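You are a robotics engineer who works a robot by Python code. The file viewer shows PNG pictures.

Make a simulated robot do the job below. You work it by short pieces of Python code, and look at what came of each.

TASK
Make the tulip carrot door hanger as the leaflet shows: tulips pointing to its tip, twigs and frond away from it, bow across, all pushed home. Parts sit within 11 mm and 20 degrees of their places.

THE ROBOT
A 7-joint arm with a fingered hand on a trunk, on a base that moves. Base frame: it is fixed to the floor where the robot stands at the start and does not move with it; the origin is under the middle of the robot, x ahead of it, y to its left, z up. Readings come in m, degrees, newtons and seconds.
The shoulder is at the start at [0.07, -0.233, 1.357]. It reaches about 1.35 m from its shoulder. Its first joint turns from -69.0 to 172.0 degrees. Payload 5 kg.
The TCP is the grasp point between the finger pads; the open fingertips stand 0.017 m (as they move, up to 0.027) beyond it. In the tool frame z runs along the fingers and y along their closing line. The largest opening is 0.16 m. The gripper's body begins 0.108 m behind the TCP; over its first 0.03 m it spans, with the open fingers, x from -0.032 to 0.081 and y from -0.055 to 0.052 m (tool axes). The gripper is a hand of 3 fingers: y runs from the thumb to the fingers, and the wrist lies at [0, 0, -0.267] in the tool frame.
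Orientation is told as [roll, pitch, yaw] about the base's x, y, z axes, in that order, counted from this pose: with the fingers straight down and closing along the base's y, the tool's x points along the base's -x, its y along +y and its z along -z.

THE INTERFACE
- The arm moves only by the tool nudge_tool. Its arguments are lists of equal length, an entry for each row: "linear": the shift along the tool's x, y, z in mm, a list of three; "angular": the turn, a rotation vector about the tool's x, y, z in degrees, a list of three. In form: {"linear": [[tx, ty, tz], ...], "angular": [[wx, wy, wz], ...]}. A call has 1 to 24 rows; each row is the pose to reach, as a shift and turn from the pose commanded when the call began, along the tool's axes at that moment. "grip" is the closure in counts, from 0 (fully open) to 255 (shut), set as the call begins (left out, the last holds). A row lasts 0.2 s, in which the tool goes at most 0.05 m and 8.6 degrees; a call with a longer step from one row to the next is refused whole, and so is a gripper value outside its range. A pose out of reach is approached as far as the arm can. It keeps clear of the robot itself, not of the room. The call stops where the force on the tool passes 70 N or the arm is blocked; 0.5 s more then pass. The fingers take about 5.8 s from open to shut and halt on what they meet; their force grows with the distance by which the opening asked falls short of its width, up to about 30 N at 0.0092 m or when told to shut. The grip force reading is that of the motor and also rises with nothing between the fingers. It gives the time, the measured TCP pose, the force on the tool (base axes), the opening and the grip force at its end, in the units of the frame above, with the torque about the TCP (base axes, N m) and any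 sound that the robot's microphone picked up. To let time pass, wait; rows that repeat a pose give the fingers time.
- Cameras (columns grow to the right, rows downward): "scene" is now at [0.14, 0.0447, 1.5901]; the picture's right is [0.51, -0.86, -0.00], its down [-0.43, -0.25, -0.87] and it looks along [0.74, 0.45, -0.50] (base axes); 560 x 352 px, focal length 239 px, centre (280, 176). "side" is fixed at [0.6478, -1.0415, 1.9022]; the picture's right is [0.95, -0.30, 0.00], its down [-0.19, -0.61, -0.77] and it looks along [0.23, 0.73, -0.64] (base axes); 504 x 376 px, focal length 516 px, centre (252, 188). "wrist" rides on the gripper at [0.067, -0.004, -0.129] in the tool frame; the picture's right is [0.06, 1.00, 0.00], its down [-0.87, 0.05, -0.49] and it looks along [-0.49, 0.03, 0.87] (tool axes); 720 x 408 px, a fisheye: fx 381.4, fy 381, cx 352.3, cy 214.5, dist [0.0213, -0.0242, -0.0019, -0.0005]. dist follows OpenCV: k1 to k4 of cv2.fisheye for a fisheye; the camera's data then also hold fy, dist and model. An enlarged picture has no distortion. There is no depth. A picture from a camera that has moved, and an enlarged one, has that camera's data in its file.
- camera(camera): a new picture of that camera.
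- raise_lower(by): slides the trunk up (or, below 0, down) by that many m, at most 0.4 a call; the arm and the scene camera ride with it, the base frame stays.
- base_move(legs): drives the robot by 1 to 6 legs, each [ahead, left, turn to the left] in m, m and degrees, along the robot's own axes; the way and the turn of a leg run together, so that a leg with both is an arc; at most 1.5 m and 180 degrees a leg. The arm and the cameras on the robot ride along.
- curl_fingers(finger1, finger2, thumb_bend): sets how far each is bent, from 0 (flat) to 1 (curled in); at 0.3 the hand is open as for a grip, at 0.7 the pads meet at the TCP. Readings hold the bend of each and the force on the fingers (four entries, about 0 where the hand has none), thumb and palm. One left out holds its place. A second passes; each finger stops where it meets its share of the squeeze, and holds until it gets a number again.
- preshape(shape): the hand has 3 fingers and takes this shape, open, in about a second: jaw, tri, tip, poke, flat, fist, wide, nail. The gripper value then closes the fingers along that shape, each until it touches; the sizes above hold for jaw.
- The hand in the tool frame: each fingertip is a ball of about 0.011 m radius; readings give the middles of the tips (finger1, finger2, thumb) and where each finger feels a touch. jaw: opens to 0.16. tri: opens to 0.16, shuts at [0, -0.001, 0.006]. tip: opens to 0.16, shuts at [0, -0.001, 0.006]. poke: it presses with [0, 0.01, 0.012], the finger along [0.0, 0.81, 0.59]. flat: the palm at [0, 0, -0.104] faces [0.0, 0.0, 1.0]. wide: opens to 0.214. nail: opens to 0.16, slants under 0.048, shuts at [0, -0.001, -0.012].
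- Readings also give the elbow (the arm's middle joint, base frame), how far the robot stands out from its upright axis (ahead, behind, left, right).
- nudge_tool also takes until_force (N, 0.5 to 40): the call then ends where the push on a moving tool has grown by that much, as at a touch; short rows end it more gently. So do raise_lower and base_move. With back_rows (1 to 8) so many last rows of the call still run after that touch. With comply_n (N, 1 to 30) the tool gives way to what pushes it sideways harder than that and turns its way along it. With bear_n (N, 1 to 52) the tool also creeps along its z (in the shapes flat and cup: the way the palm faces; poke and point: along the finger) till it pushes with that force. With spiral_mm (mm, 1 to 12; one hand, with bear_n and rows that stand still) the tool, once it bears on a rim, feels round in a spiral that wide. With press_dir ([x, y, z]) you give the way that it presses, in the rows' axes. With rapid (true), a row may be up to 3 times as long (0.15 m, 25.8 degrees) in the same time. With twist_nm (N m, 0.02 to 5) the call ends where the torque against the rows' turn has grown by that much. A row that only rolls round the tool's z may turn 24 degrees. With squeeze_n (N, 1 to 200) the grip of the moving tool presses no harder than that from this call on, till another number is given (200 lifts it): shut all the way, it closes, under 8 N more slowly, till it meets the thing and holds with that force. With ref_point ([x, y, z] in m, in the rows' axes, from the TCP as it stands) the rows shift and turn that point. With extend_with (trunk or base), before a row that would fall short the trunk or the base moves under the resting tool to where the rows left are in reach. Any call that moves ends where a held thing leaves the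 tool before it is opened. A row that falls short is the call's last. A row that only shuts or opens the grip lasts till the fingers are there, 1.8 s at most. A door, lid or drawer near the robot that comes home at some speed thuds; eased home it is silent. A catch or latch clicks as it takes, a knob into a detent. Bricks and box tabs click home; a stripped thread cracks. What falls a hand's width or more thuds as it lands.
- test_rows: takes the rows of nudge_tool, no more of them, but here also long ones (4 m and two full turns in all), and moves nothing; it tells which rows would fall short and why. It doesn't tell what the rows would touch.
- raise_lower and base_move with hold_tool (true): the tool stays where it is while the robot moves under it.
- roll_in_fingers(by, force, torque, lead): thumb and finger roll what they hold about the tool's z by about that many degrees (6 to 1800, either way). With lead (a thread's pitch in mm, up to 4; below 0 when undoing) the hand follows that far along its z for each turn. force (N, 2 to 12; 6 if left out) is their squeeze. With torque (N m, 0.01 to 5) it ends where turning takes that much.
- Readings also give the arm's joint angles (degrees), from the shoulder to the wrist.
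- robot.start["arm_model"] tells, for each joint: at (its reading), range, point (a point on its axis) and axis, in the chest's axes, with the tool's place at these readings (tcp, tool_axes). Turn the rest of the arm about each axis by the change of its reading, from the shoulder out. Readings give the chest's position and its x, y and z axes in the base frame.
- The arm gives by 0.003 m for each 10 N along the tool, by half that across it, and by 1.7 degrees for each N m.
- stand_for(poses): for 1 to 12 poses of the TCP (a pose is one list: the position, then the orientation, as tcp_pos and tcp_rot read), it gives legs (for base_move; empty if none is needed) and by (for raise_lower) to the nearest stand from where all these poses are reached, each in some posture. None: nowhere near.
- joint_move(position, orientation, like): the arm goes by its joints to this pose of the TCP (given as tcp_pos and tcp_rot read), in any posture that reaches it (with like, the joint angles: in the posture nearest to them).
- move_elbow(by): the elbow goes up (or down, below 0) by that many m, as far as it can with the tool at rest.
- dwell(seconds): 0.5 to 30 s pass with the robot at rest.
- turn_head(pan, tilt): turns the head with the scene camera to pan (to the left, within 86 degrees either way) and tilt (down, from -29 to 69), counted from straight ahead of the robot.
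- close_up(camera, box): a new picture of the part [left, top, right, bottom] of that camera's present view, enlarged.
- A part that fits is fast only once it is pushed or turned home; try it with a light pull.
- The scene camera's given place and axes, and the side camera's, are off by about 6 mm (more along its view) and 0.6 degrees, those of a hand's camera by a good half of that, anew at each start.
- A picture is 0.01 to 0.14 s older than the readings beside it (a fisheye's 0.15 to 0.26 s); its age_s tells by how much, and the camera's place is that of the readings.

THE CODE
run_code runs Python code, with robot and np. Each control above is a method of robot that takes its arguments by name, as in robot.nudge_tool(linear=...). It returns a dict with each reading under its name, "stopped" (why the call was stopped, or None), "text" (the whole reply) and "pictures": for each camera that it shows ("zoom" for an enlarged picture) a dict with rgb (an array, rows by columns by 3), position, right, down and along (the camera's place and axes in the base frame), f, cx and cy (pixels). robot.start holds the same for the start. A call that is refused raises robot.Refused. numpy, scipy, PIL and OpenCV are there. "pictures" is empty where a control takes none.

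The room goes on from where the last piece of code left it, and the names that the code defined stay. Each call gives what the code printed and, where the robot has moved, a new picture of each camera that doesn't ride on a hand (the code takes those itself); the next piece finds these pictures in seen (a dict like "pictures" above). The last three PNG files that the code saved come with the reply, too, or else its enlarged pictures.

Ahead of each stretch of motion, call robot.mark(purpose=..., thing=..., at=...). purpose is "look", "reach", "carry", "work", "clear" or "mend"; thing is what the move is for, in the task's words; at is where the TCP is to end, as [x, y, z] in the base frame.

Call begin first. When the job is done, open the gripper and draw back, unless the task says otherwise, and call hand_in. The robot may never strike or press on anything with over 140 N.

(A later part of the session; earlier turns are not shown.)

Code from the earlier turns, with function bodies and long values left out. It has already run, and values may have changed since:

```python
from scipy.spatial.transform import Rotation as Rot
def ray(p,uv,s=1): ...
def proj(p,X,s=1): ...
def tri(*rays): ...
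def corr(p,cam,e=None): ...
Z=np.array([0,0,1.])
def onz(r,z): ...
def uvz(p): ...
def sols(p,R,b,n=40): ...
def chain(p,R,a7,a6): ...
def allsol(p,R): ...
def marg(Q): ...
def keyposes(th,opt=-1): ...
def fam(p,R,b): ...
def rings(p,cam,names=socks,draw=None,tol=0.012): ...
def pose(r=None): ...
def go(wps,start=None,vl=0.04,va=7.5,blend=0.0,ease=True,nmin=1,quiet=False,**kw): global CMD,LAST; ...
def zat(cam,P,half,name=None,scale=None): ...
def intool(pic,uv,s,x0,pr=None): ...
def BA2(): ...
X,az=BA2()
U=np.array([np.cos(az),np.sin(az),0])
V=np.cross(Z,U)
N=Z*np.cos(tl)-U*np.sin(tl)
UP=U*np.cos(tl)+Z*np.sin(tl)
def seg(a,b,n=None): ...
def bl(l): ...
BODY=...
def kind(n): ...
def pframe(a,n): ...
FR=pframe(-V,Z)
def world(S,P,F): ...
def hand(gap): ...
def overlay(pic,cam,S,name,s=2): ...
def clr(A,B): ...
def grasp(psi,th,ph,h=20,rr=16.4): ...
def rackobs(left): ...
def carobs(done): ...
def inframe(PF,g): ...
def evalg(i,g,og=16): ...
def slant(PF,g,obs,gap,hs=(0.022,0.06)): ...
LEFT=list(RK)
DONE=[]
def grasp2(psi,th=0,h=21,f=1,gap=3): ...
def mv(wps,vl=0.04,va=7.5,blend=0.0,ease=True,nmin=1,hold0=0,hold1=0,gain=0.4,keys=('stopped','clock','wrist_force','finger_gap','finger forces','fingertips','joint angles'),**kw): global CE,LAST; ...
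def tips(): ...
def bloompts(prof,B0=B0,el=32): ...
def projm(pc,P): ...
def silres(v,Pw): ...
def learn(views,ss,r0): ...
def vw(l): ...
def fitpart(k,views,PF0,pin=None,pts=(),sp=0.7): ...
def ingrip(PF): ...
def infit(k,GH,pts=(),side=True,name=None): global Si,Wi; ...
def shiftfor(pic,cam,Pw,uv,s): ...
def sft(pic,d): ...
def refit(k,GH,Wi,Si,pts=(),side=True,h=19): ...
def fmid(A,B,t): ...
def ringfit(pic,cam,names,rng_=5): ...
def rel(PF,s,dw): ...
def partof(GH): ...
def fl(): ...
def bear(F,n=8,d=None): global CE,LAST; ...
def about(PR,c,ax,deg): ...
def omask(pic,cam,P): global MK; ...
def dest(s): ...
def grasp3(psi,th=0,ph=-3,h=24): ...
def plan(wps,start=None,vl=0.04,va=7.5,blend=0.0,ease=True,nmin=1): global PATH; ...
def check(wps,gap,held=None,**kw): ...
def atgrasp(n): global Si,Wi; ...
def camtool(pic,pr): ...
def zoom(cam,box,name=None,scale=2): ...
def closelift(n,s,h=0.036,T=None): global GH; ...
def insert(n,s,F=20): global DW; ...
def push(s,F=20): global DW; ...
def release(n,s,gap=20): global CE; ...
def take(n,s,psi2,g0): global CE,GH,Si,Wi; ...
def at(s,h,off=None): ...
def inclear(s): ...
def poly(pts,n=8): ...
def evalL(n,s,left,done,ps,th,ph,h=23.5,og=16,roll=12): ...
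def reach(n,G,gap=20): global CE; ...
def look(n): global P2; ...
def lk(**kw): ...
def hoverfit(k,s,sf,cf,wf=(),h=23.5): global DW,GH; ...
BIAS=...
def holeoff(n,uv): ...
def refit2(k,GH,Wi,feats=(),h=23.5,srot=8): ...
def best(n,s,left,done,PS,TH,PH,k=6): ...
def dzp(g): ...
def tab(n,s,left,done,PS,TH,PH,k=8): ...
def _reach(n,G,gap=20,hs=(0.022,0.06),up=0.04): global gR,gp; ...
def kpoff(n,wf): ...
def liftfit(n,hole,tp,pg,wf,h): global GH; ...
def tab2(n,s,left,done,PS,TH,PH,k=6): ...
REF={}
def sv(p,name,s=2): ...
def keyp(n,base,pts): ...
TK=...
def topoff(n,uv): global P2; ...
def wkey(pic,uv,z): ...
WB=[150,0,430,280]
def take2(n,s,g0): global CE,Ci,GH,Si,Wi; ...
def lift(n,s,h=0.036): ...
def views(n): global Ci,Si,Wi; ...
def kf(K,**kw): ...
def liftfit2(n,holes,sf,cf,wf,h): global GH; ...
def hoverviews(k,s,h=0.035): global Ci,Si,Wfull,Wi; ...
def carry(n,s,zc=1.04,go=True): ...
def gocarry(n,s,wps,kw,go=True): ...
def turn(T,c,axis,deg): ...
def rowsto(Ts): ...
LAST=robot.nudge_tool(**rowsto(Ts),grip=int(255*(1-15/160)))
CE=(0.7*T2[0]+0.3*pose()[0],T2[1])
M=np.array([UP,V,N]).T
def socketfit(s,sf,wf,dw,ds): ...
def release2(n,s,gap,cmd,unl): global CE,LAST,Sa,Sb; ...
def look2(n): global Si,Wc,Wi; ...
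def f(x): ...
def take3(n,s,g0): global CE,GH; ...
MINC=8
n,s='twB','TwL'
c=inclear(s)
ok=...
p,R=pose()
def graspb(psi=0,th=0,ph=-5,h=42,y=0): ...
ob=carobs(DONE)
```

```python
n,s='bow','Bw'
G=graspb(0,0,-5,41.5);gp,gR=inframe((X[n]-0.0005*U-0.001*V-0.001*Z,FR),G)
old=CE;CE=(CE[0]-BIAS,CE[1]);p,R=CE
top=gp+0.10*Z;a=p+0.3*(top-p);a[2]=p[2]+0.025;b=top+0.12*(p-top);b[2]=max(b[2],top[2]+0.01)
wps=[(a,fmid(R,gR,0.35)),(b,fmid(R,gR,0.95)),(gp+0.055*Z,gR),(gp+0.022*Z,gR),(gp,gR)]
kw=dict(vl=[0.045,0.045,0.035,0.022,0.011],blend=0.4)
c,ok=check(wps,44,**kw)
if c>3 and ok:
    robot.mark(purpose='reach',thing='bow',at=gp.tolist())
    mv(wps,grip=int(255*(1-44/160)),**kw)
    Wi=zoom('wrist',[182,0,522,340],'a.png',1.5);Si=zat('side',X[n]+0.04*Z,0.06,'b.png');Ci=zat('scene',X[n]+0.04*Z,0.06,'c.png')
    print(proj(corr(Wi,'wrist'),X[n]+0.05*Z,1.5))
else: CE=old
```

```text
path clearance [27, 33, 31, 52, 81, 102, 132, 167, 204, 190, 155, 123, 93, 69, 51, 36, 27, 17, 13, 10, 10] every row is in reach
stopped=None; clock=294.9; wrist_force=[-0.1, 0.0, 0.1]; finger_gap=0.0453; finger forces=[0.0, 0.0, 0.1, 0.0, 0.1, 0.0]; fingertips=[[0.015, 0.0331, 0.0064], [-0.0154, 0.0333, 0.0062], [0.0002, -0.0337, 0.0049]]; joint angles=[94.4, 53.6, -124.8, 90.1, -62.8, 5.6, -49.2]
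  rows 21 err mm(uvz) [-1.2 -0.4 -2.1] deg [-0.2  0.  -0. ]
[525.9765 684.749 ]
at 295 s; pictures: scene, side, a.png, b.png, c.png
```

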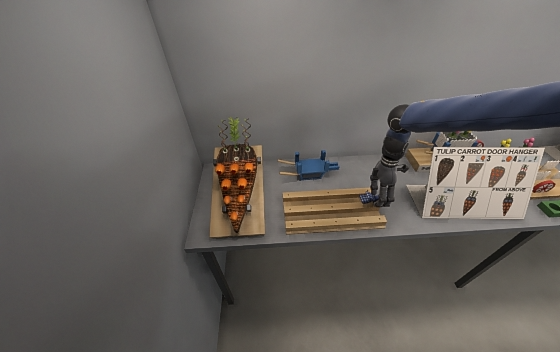

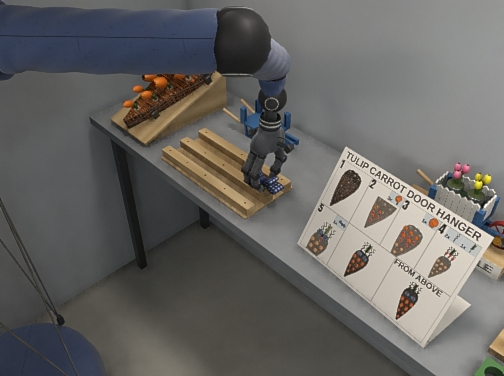

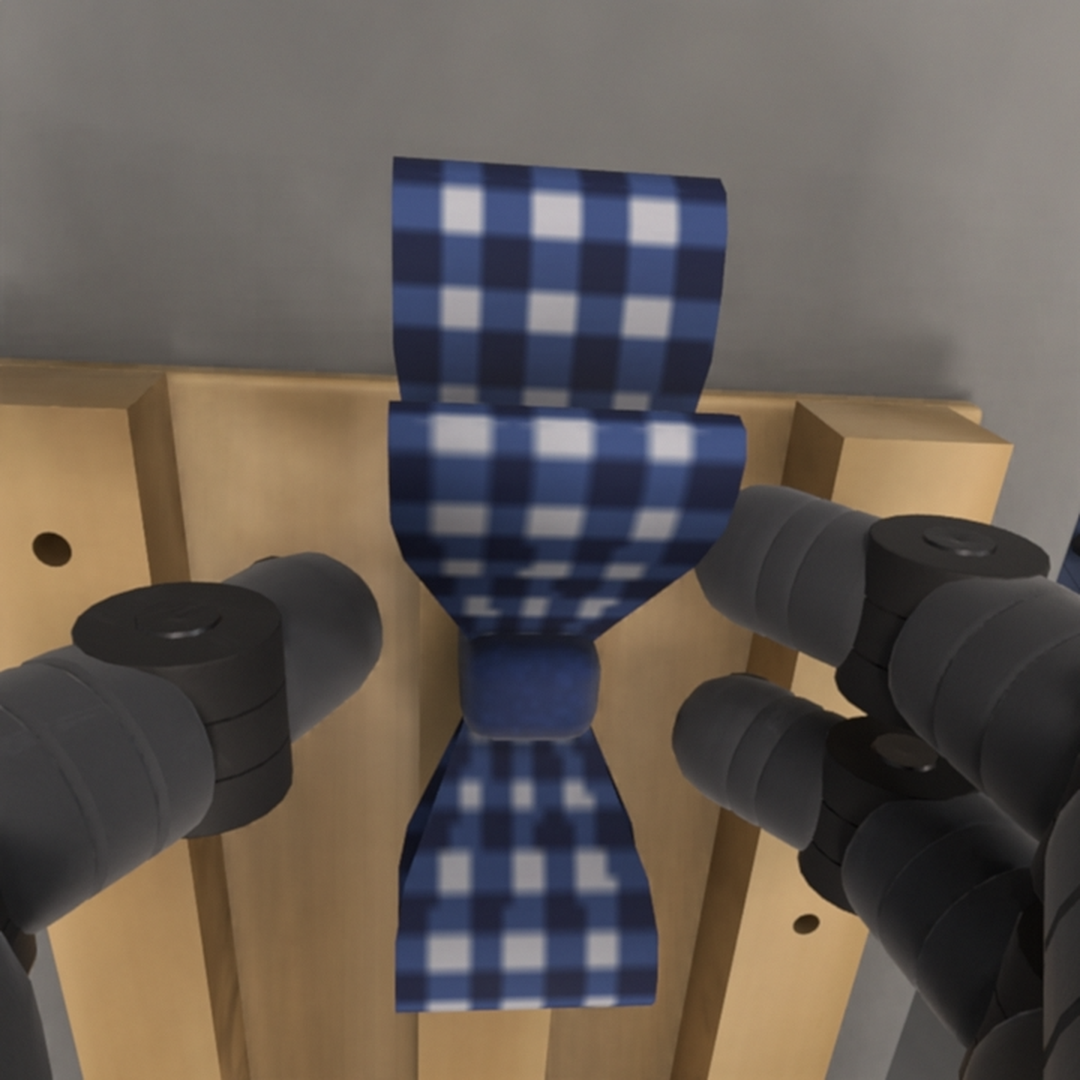

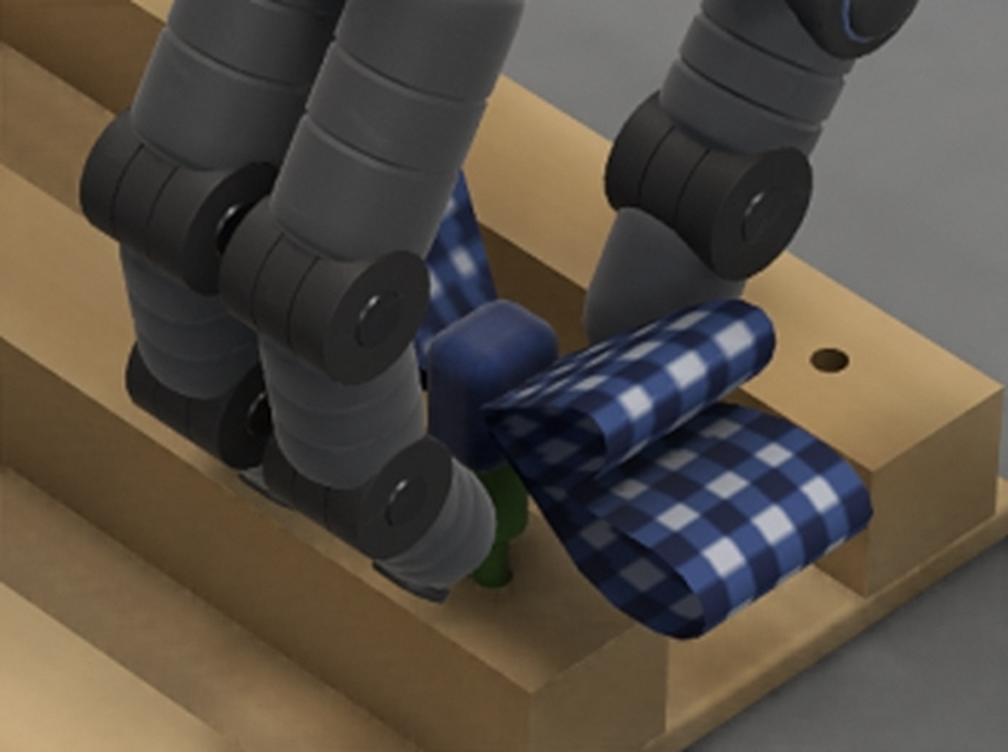

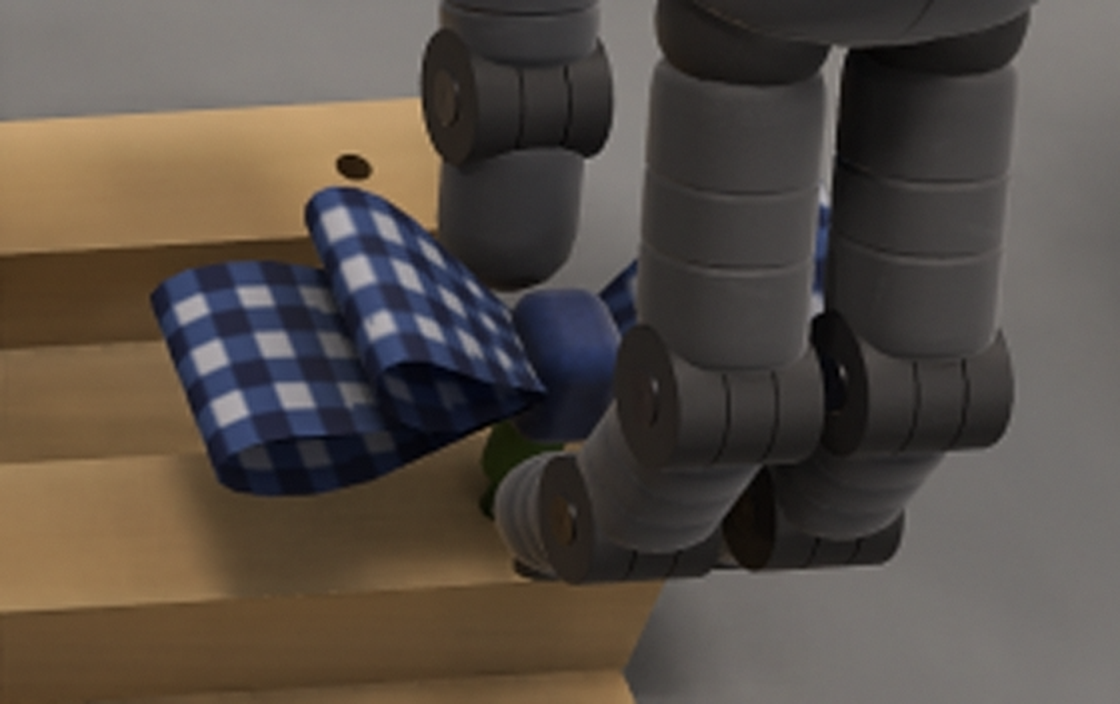

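```python
d1=holeoff('twB',(52,549));d2=holeoff('L5',(806,924))
dk=onz(ray(corr(Wi,'wrist'),(531,690),1.5),X[n][2]+0.049)-X[n]-0.049*Z;print(uvz(dk)*1000)
P2=X[n]+(d1+d2+2*dk)/4-0.001*Z
S_=sft(Si,shiftfor(Si,'side',P2,(493,575),2));C_=sft(Ci,shiftfor(Ci,'scene',P2+X['twB']-X[n],(353,166),2))
BK={}
for k,w,pic,cam,uv in [('p1',(462,209),S_,'side',(818,494)),('c1',(556,214),S_,'side',(773,525)),('m1',(654,221),S_,'side',(724,556)),('c2',(552,312),S_,'side',(728,487)),('p3',(448,951),C_,'scene',(370,225)),('c3',(526,950),C_,'scene',(390,272)),('m3',(602,948),C_,'scene',(412,325))]:
    P,e=tri(ray(corr(Wi,'wrist'),w,1.5),ray(corr(pic,cam),uv,2));z=(P-P2)[2]*1000;BK[k]=wkey(Wi,w,z);print(k,np.round(BK[k],1),e)
print('to go',uvz(inframe((P2,FR),G)[0]-pose()[0])*1000)
```

```text
hole offset [-0.9  2.   0. ]
hole offset [0.1 0.8 0. ]
[-0.8626  1.3853  0.    ]
p1 [60.1 10.9 47.4] [0.2, 0.2]
c1 [60.2  0.3 47.3] [0.3, 0.3]
m1 [ 60.2 -10.9  47.6] [0.3, 0.3]
c2 [50.   0.2 49.1] [0.4, 0.4]
p3 [-34.7  10.9  65. ] [0.7, 0.7]
c3 [-34.4  -0.3  65.3] [1.0, 1.0]
m3 [-34.5 -11.5  65. ] [0.9, 0.9]
to go [1.0941 2.7408 2.0726]
at 295 s; pictures: none, as the robot has not moved
```

```python
mk=[world(np.array([[0,0,0,3.]]),X[q],FR) for q in('bow','twB')]
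overlay(Si,'side',tips()+mk,'b.png',2);overlay(Ci,'scene',tips()+mk,'c.png',2);overlay(Wi,'wrist',tips(),'a.png',1.5)
```

```text
at 295 s; pictures: b.png, c.png, a.png
```

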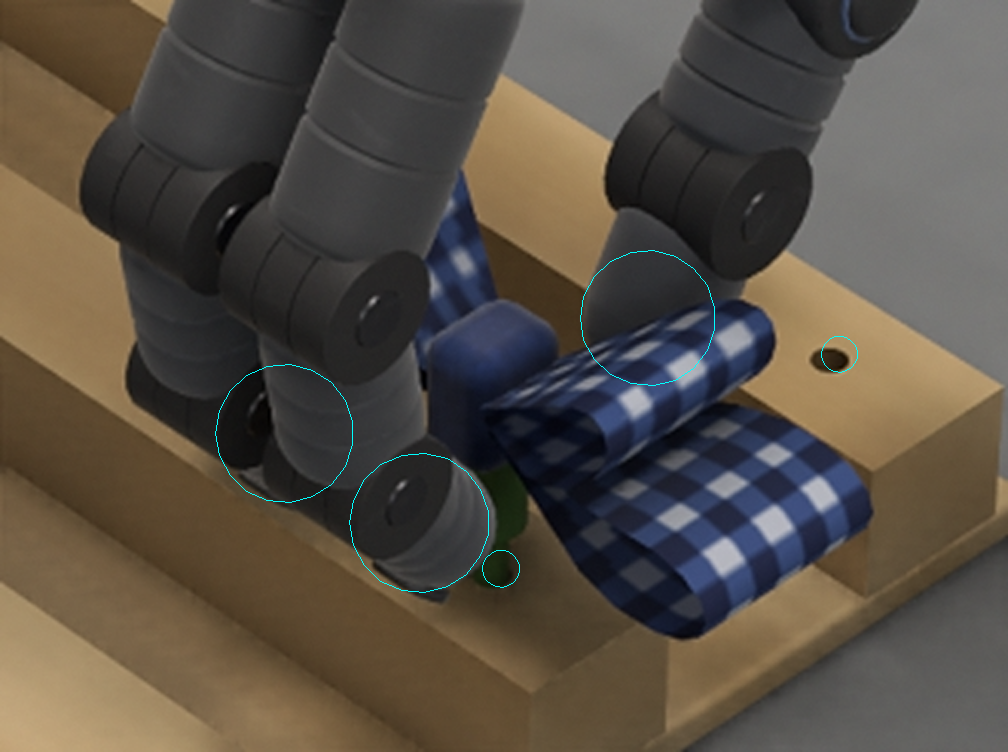

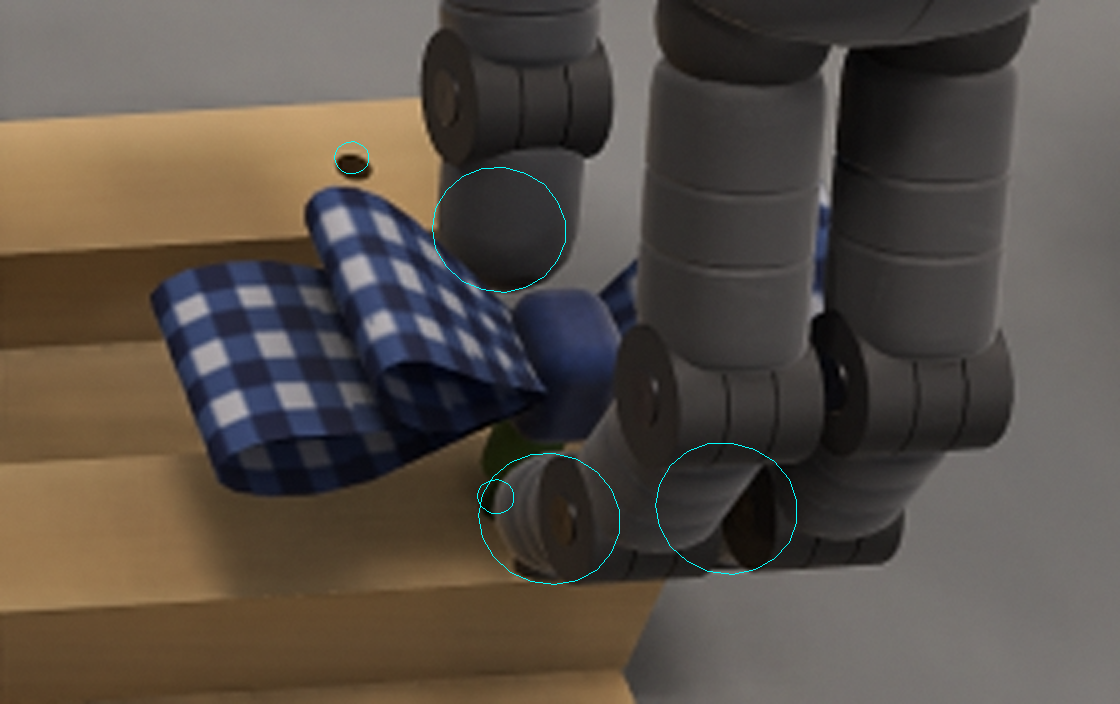

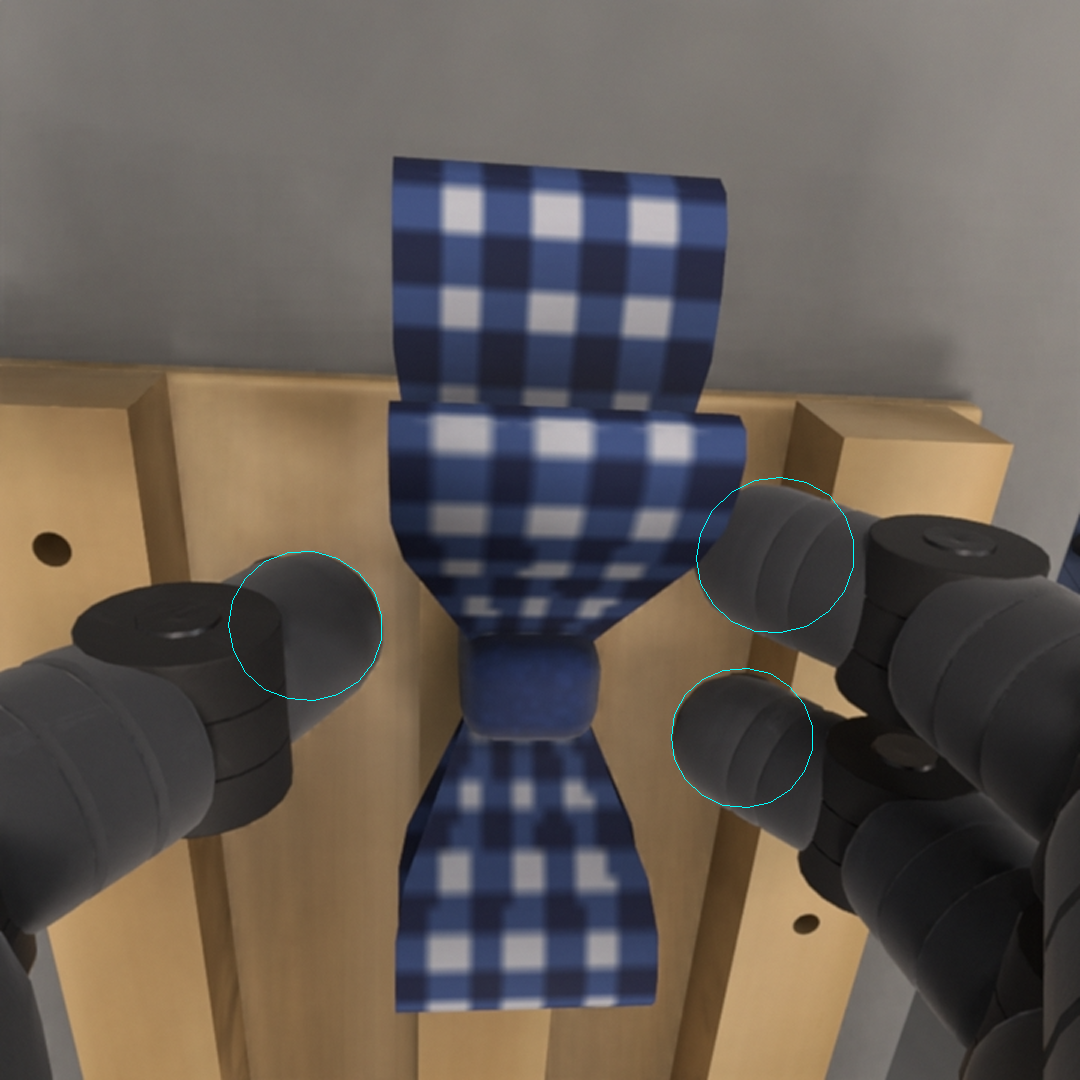

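```python
P2=P2-0.0005*Z-0.0003*U
CE=(0.2*CE[0]+0.8*pose()[0],CE[1]);GH=G
r=mv([inframe((P2,FR),G)],hold1=6,grip=255,gain=0.0);print(r['grip_force'])
WB=[182,0,522,340]
def views(n):
    global Wi,Si,Ci
    c=X[n]+0.05*Z
    Wi=zoom('wrist',WB,'a.png',1.5);Si=zat('side',c,0.065,'b.png');Ci=zat('scene',c,0.065,'c.png')
ff=r['finger forces']
if min(ff[0],ff[1],ff[4])>5 and 0.012<r['finger_gap']<0.028: print(lift(n,s))
views(n)
```

```text
stopped=None; clock=296.7; wrist_force=[0.7, -0.4, 0.2]; finger_gap=0.0191; finger forces=[13.5, 11.7, 0.0, 0.0, 26.3, 0.1]; fingertips=[[0.0145, 0.0175, 0.0054], [-0.0151, 0.0207, 0.0044], [-0.0006, -0.0177, 0.0034]]; joint angles=[94.5, 53.5, -124.7, 90.2, -62.9, 5.5, -49.0]
  rows 7 err mm(uvz) [-0.4 -1.8  1.3] deg [-0.1  0.  -0. ]
  > mean force: [-0.07, -0.24, 0.26]
  > touch: [[0.0168, 0.0115, 0.0045], [-0.0179, 0.0135, 0.0036], [0.0013, -0.0092, 0.0049]]
30.2
stopped=None; clock=299.0; wrist_force=[-0.8, -0.3, -0.8]; finger_gap=0.0191; finger forces=[13.6, 11.9, 0.0, 0.0, 26.3, 0.1]; fingertips=[[0.0145, 0.0175, 0.0054], [-0.0151, 0.0207, 0.0044], [-0.0006, -0.0177, 0.0034]]; joint angles=[97.2, 54.6, -123.6, 92.1, -66.1, 6.3, -48.6]
  rows 9 err mm(uvz) [ 0.8 -0.3  1.6] deg [-0.1  0.  -0. ]
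  > touch: [[0.0167, 0.0112, 0.0042], [-0.0181, 0.014, 0.0039], [0.0009, -0.01, 0.004]]
True
at 299 s; pictures: scene, side, a.png, b.png, c.png
```

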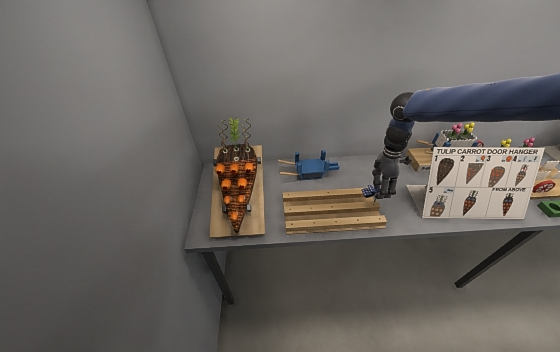

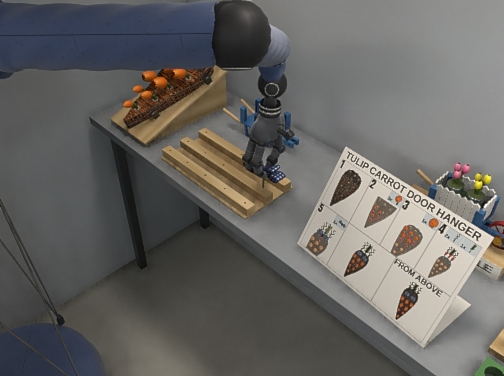

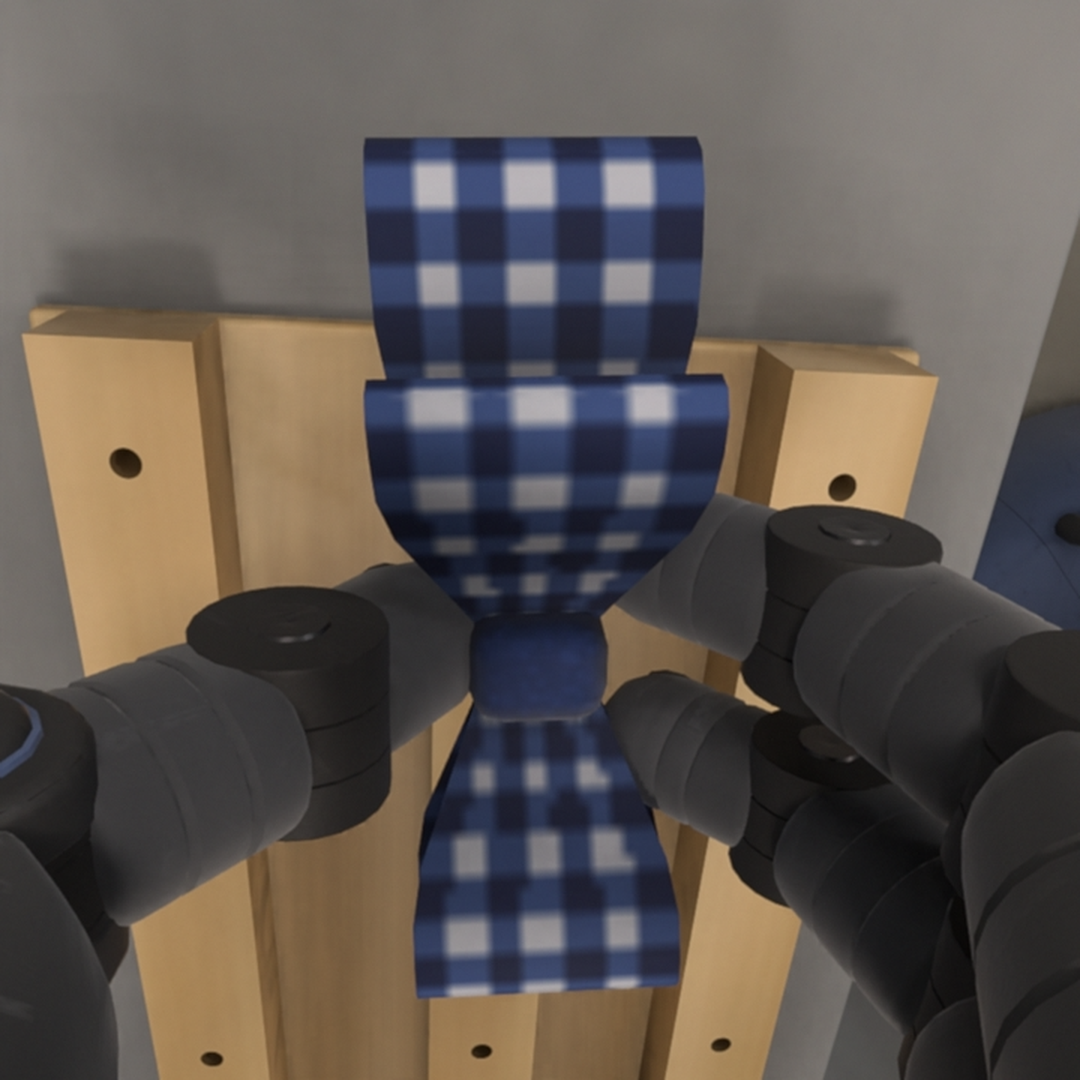

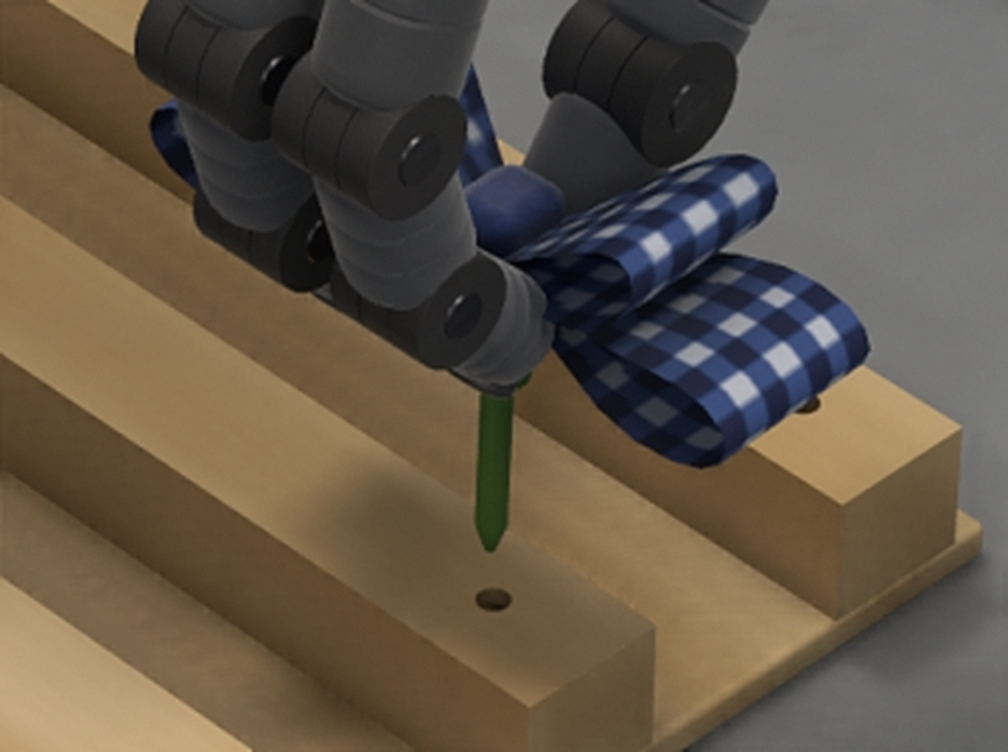

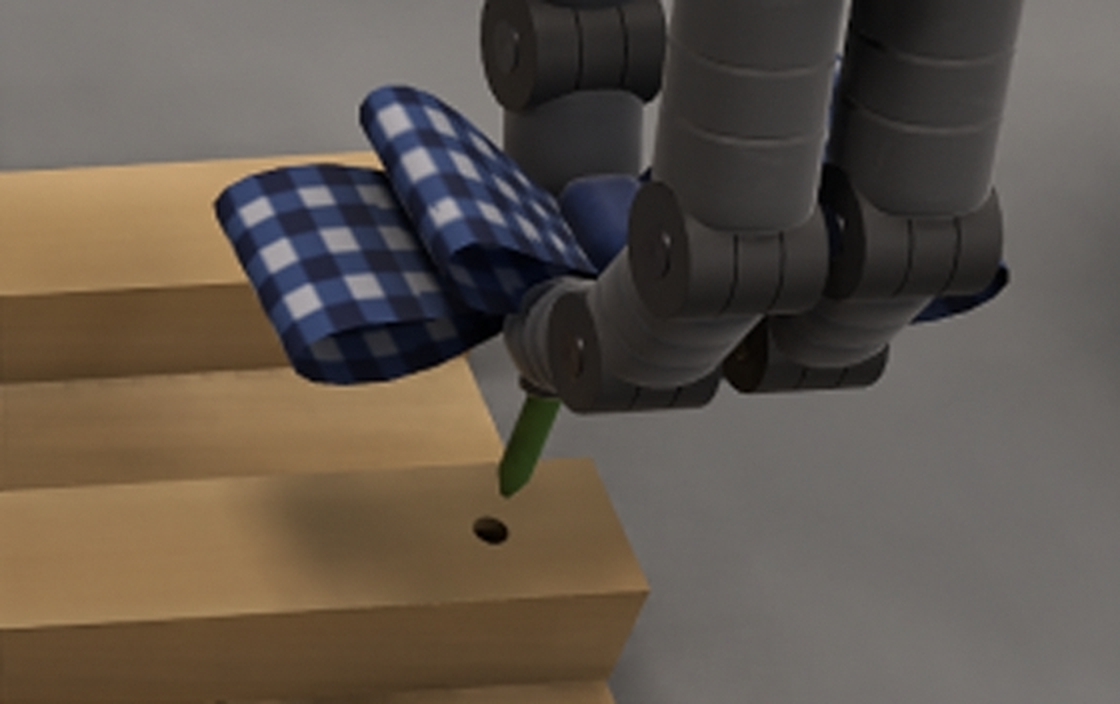

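```python
PIN=np.array([0,0.0005,0.004]);PINS=np.array([2.5,1.5,3])
t=liftfit2(n,((493,599),(490,530)),kf(BK,tp=(490,551),peg=(495,420),p1=(820,330),c1=(779,359),m1=(735,387)),kf(BK,tp=(505,496),peg=(539,412),c3=(441,167)),kf(BK,p1=(435,185),c1=(529,183),m1=(629,183),p3=(468,935),c3=(543,933),m3=(622,929)),41)
LEFT.remove(n);DW=0.0012*UP+0.0002*V;YAW=0
def gocarry(n,s,wps,kw,gap=1):
    cl,ok=check(wps,gap,kind(n),**kw);print('rows',len(PATH))
    if cl<MINC or not ok or len(PATH)>23: print('not going');return
    mv(wps,hold1=1,gain=0.4,**kw);hoverviews(kind(n),s);return True
PF=partof(GH);D=dest(s);D=(D[0]+DW,D[1]);hv=D[0]+0.053*N
a=PF[0]+0.035*Z+0.008*V
c=hv+0.028*N-0.005*UP-0.19*V
b=a+0.25*(c-a);b[2]=1.04
d=hv+0.026*N-0.03*V
wps=[inframe((q,fmid(PF[1],D[1],tt)),GH) for q,tt in ((a,0.0),(b,0.25),(c,0.9),(d,1),(hv+0.016*N,1),(hv,1))]
if np.abs(t[:2]).max()<8: print(gocarry(n,s,wps,dict(vl=[0.03,0.045,0.045,0.045,0.03,0.018],blend=0.5),19))
```

```text
fit [ 0.3  0.2  1.9 -1.5  0.5  3.7 -0.8 -0.7 -0.6 -0.3 -0.5 -1. ] rms 0.86 tips [[13.0, -19.0, 40.8], [0.2, 17.2, 40.5]] psi,th,ph [ 3.7  0.4 -3.5]
tilt [-1.5913  0.4859  3.742 ]
  path clearance [428, 414, 384, 352, 315, 275, 235, 196, 160, 127, 99, 78, 61, 47, 41, 36, 23, 15] every row is in reach
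rows 18
stopped=None; clock=303.0; wrist_force=[-1.1, -0.6, -0.8]; finger_gap=0.0193; finger forces=[13.6, 12.0, 0.1, 0.0, 26.1, 0.1]; fingertips=[[0.0145, 0.0175, 0.0054], [-0.0151, 0.0207, 0.0044], [-0.0006, -0.0177, 0.0034]]; joint angles=[98.7, 8.2, -111.3, 77.6, -68.2, -3.5, -11.7]
  rows 19 err mm(uvz) [ 2.8 -1.6  1.2] deg [-0.1  0.1 -0.1]
  > touch: [[0.0172, 0.0106, 0.0038], [-0.0183, 0.0142, 0.0043], [0.0016, -0.01, 0.0047]]
True
at 303 s; pictures: scene, side, a.png, b.png, c.png
```

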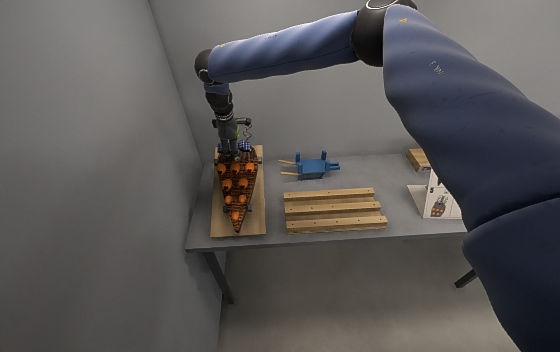

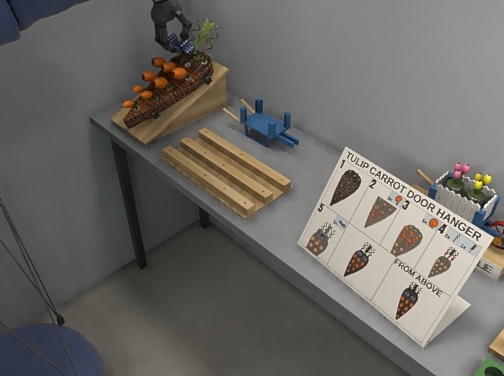

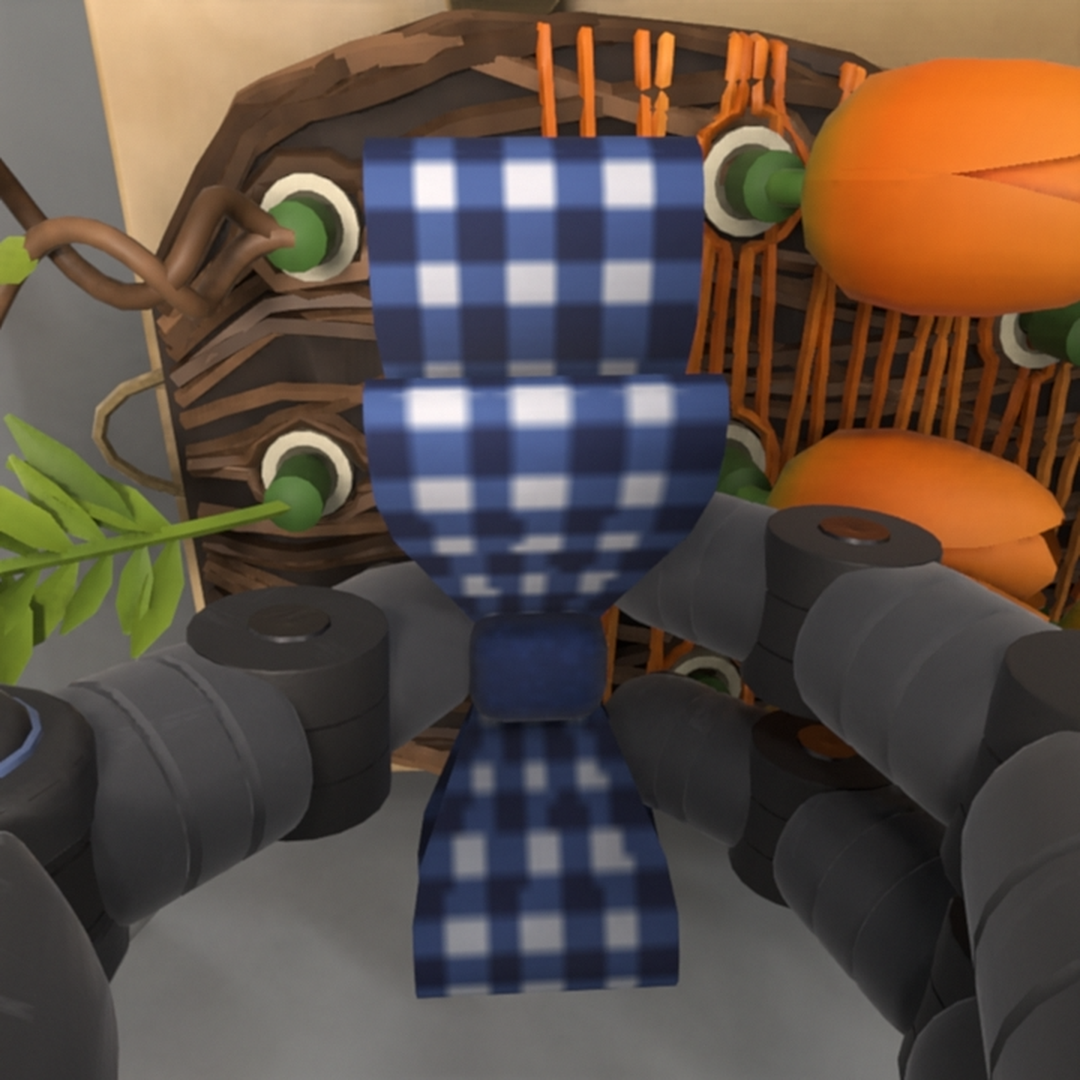

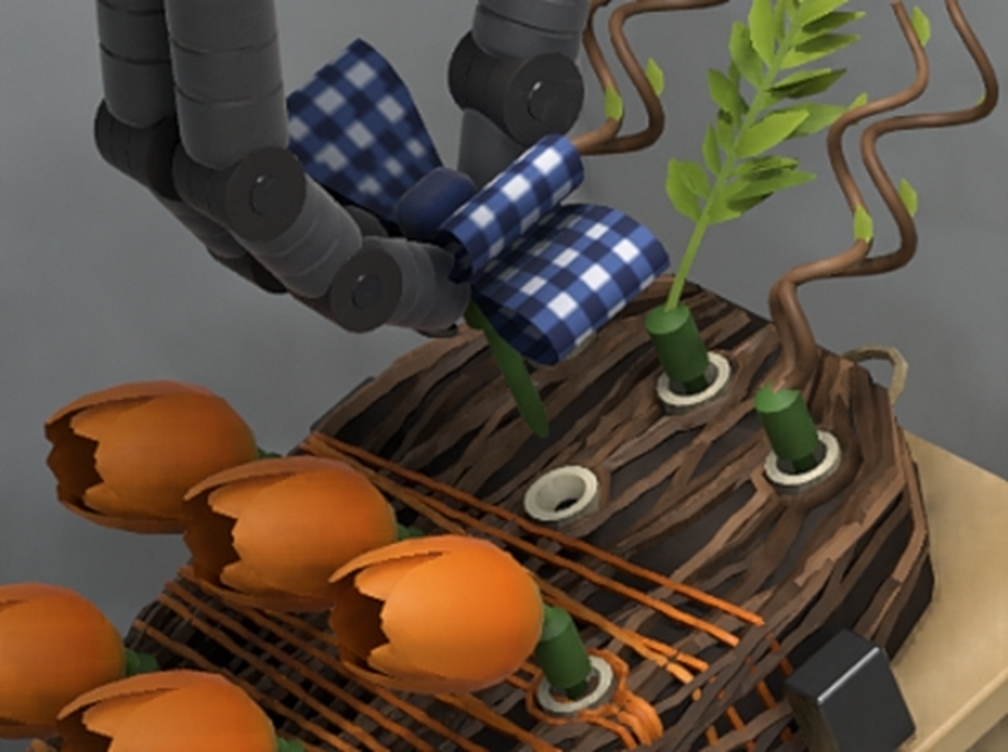

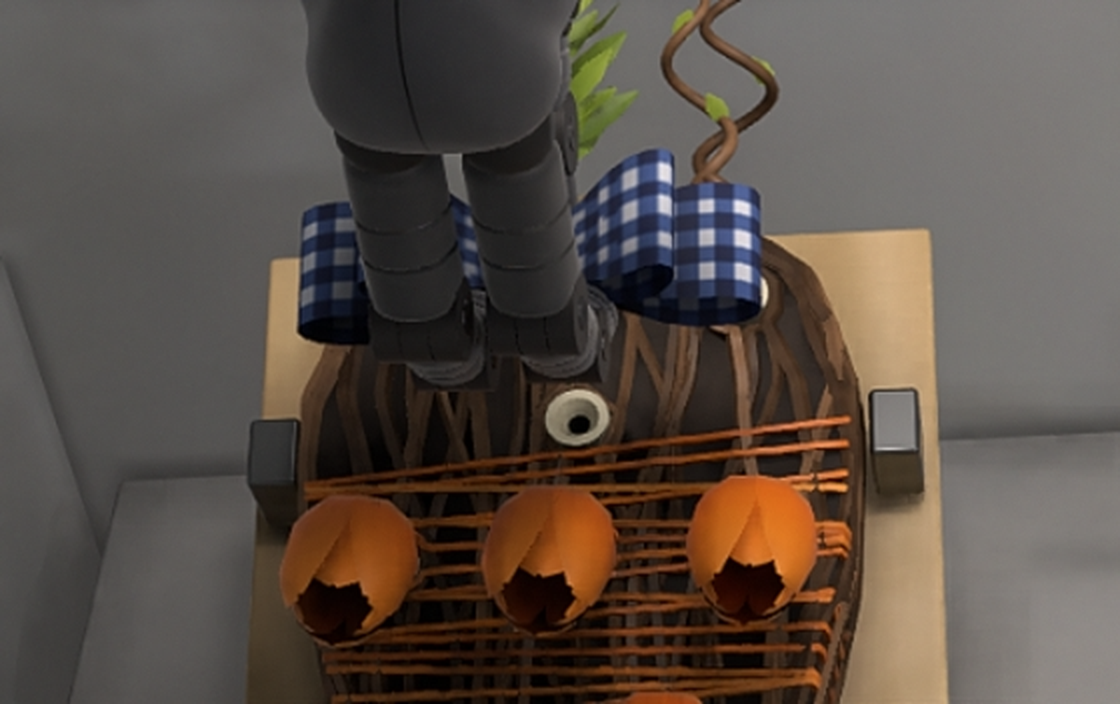

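```python
ok=hoverfit('bow',s,kf(BK,tp=(545,436),peg=(508,360),p1=(626,252),c1=(596,281),m1=(565,310)),kf(BK,p1=(742,208),c1=(742,237),m1=(742,267),c2=(707,240)),kf(BK,p1=(435,185),c1=(529,183),m1=(629,183),p3=(468,935),c3=(543,933),m3=(622,929)),h=41)
ob=carobs(DONE)+np.append(DW*1000,0)
cs=[round(clr(world(hand(19),*at(s,h)),ob),1) for h in (0.04,0.02,0.01,0,-0.003)];print(ok,cs,clr(world(hand(28),*at(s,0)),ob),clr(world(BODY['bow'],dest(s)[0]+DW,dest(s)[1]),ob))
if ok and min(cs)>2:
    ok=insert(n,s,18);print(ok)
    _=zat('side',X[s]+0.03*N,0.07,'b.png');_=zoom('wrist',WB,'a.png',1.5)
```

```text
ring wrist ['T0', 'T1L', 'T1R', 'T2L', 'T2R', 'T3L', 'T3M', 'T3R', 'Bw', 'TwL', 'Fr', 'TwR'] up,v 1.75 -0.5 peak 3.9
  ring scene ['T0', 'T1L', 'T1R', 'T2L', 'T2R', 'T3L', 'T3M', 'T3R', 'Bw', 'TwL', 'Fr', 'TwR'] up,v 0.5 0.75 peak 2.9
  fit [-0.2 -0.  -0.3  0.1  1.3  0.1 -1.  -0.3 -1.3  0.  -0.5 -1.3] rms 0.54 tips [[13.1, -19.0, 41.4], [0.4, 17.2, 40.8]] psi,th,ph [ 3.8  1.8 -3.5]
   seen minus fit side [  0   0 -30] [0.9 0.5 1.2]
   seen minus fit side [60. 11. 47.] [0.8 0.8 1.5]
   seen minus fit side [60.  0. 47.] [0.6 0.5 1.1]
   seen minus fit side [ 60. -11.  48.] [0.8 0.1 0.6]
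   seen minus fit scene [60. 11. 47.] [ 1.2 -0.3  0.7]
   seen minus fit scene [60.  0. 47.] [ 1.8 -0.1  1.1]
   seen minus fit scene [ 60. -11.  48.] [ 2.5 -0.1  1.5]
   seen minus fit scene [50.  0. 49.] [ 0.6 -0.3  0.4]
  DW [ 0.9 -0.5 -1. ]
  point off socket (up,v,n) [ 3.3  0.8 15.9] rot [0.  1.2 0.2]
True [np.float64(25.7), np.float64(11.8), np.float64(6.1), np.float64(2.0), np.float64(1.1)] -1.1248037715783212 20.343136195018488
at 303 s; pictures: none, as the robot has not moved
```

```python
def hand3(t):
    A=hand(2*(t[0][1]*1000-26.5)+31);B=hand(2*(t[1][1]*1000-26.5)+31);C=hand(2*(-t[2][1]*1000-27.5)+31)
    return np.vstack([A[A[:,0]==15],B[B[:,0]==-15],C[np.abs(C[:,0])!=15]])
H3=hand3(LAST['fingertips']);ob=carobs(DONE)+np.append(DW*1000,0);kn=X[s]+DW+0.033*N
for YAW in (0,2,4):
    for lean in (0,2):
        print(YAW,lean,[round(float(clr(world(H3,*about(at(s,h),X[s]+DW-0.01*N,V,lean)),ob)),1) for h in (0.01,0,-0.003)],
          'open',[round(float(clr(world(hand(28),*about(at(s,0),kn,V,a)),ob)),1) for a in (0,4,7,10)])
YAW=0
```

```text
0 0 [8.1, 4.2, 3.1] open [-1.1, 1.2, 3.0, 4.0]
0 2 [10.7, 6.5, 5.4] open [-1.1, 1.2, 3.0, 4.0]
2 0 [8.5, 5.0, 4.0] open [-0.1, 2.1, 3.8, 3.8]
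2 2 [11.0, 7.1, 6.2] open [-0.1, 2.1, 3.8, 3.8]
4 0 [7.5, 3.9, 3.0] open [0.9, 3.1, 4.7, 3.9]
4 2 [10.1, 6.0, 5.1] open [0.9, 3.1, 4.7, 3.9]
at 303 s; pictures: none, as the robot has not moved
```

```python
YAW=1.5;DW=DW+0.0004*UP
Sbefore=zat('side',X['T3M']+0.04*N,0.07)
ok=insert(n,s,18);print(ok)
_=zat('side',X['T3M']+0.04*N,0.07,'b.png');_=zoom('wrist',WB,'a.png',1.5)
```

```text
stopped=None; clock=305.5; wrist_force=[-0.2, 0.7, 0.0]; finger_gap=0.0193; finger forces=[13.5, 12.4, 0.0, 0.0, 26.5, 0.0]; fingertips=[[0.0145, 0.0175, 0.0054], [-0.0151, 0.0207, 0.0044], [-0.0006, -0.0177, 0.0034]]; joint angles=[95.9, 6.5, -112.9, 73.2, -66.6, -4.3, -14.6]
  rows 11 err mm(uvz) [0.4 0.5 0.7] deg [-0.2 -0.4  0.4]
  > touch: [[0.0167, 0.0104, 0.0038], [-0.0177, 0.014, 0.0039], [0.0008, -0.0096, 0.0055]]
  force up,v,n [ 0.1  0.7 -0. ] mean [ 0.1  0.7 -0. ] moment [-0.01, 0.02, -0.01]
  point off socket (up,v,n) [  0.4   1.  -29.5] rot [-0.2  0.3  1. ]
stopped=stopped in row 9: the force on the tool changed by as much as was asked; the commanded pose now lies on the row's line, as far along as the tool got; clock=307.8; wrist_force=[-3.6, -0.4, 4.5]; finger_gap=0.0199; finger forces=[16.4, 13.6, 0.0, 0.0, 29.5, 0.0]; fingertips=[[0.0145, 0.0175, 0.0054], [-0.0151, 0.0207, 0.0044], [-0.0006, -0.0177, 0.0034]]; joint angles=[95.3, 6.2, -113.2, 72.4, -66.3, -4.9, -15.1]
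  rows 9 err mm(uvz) [-3.7  0.  10.9] deg [0.1 0.1 0.2]
  > touch: [[0.0172, 0.011, 0.0042], [-0.0188, 0.0143, 0.0028], [0.0013, -0.0105, 0.004]]
  > heard: snap
  > stopped in row 9: the force on the tool changed by as much as was asked; the commanded pose now lies on the row's line, as far along as the tool got
  force up,v,n [-1.7  1.2  5.4] mean [-1.7  1.2  5.4] moment [0.04, 0.03, -0.01]
  point off socket (up,v,n) [  0.4  -0.1 -37.5] rot [ 0.1 -0.1  1.3]
True
at 308 s; pictures: scene, side, b.png, a.png
```

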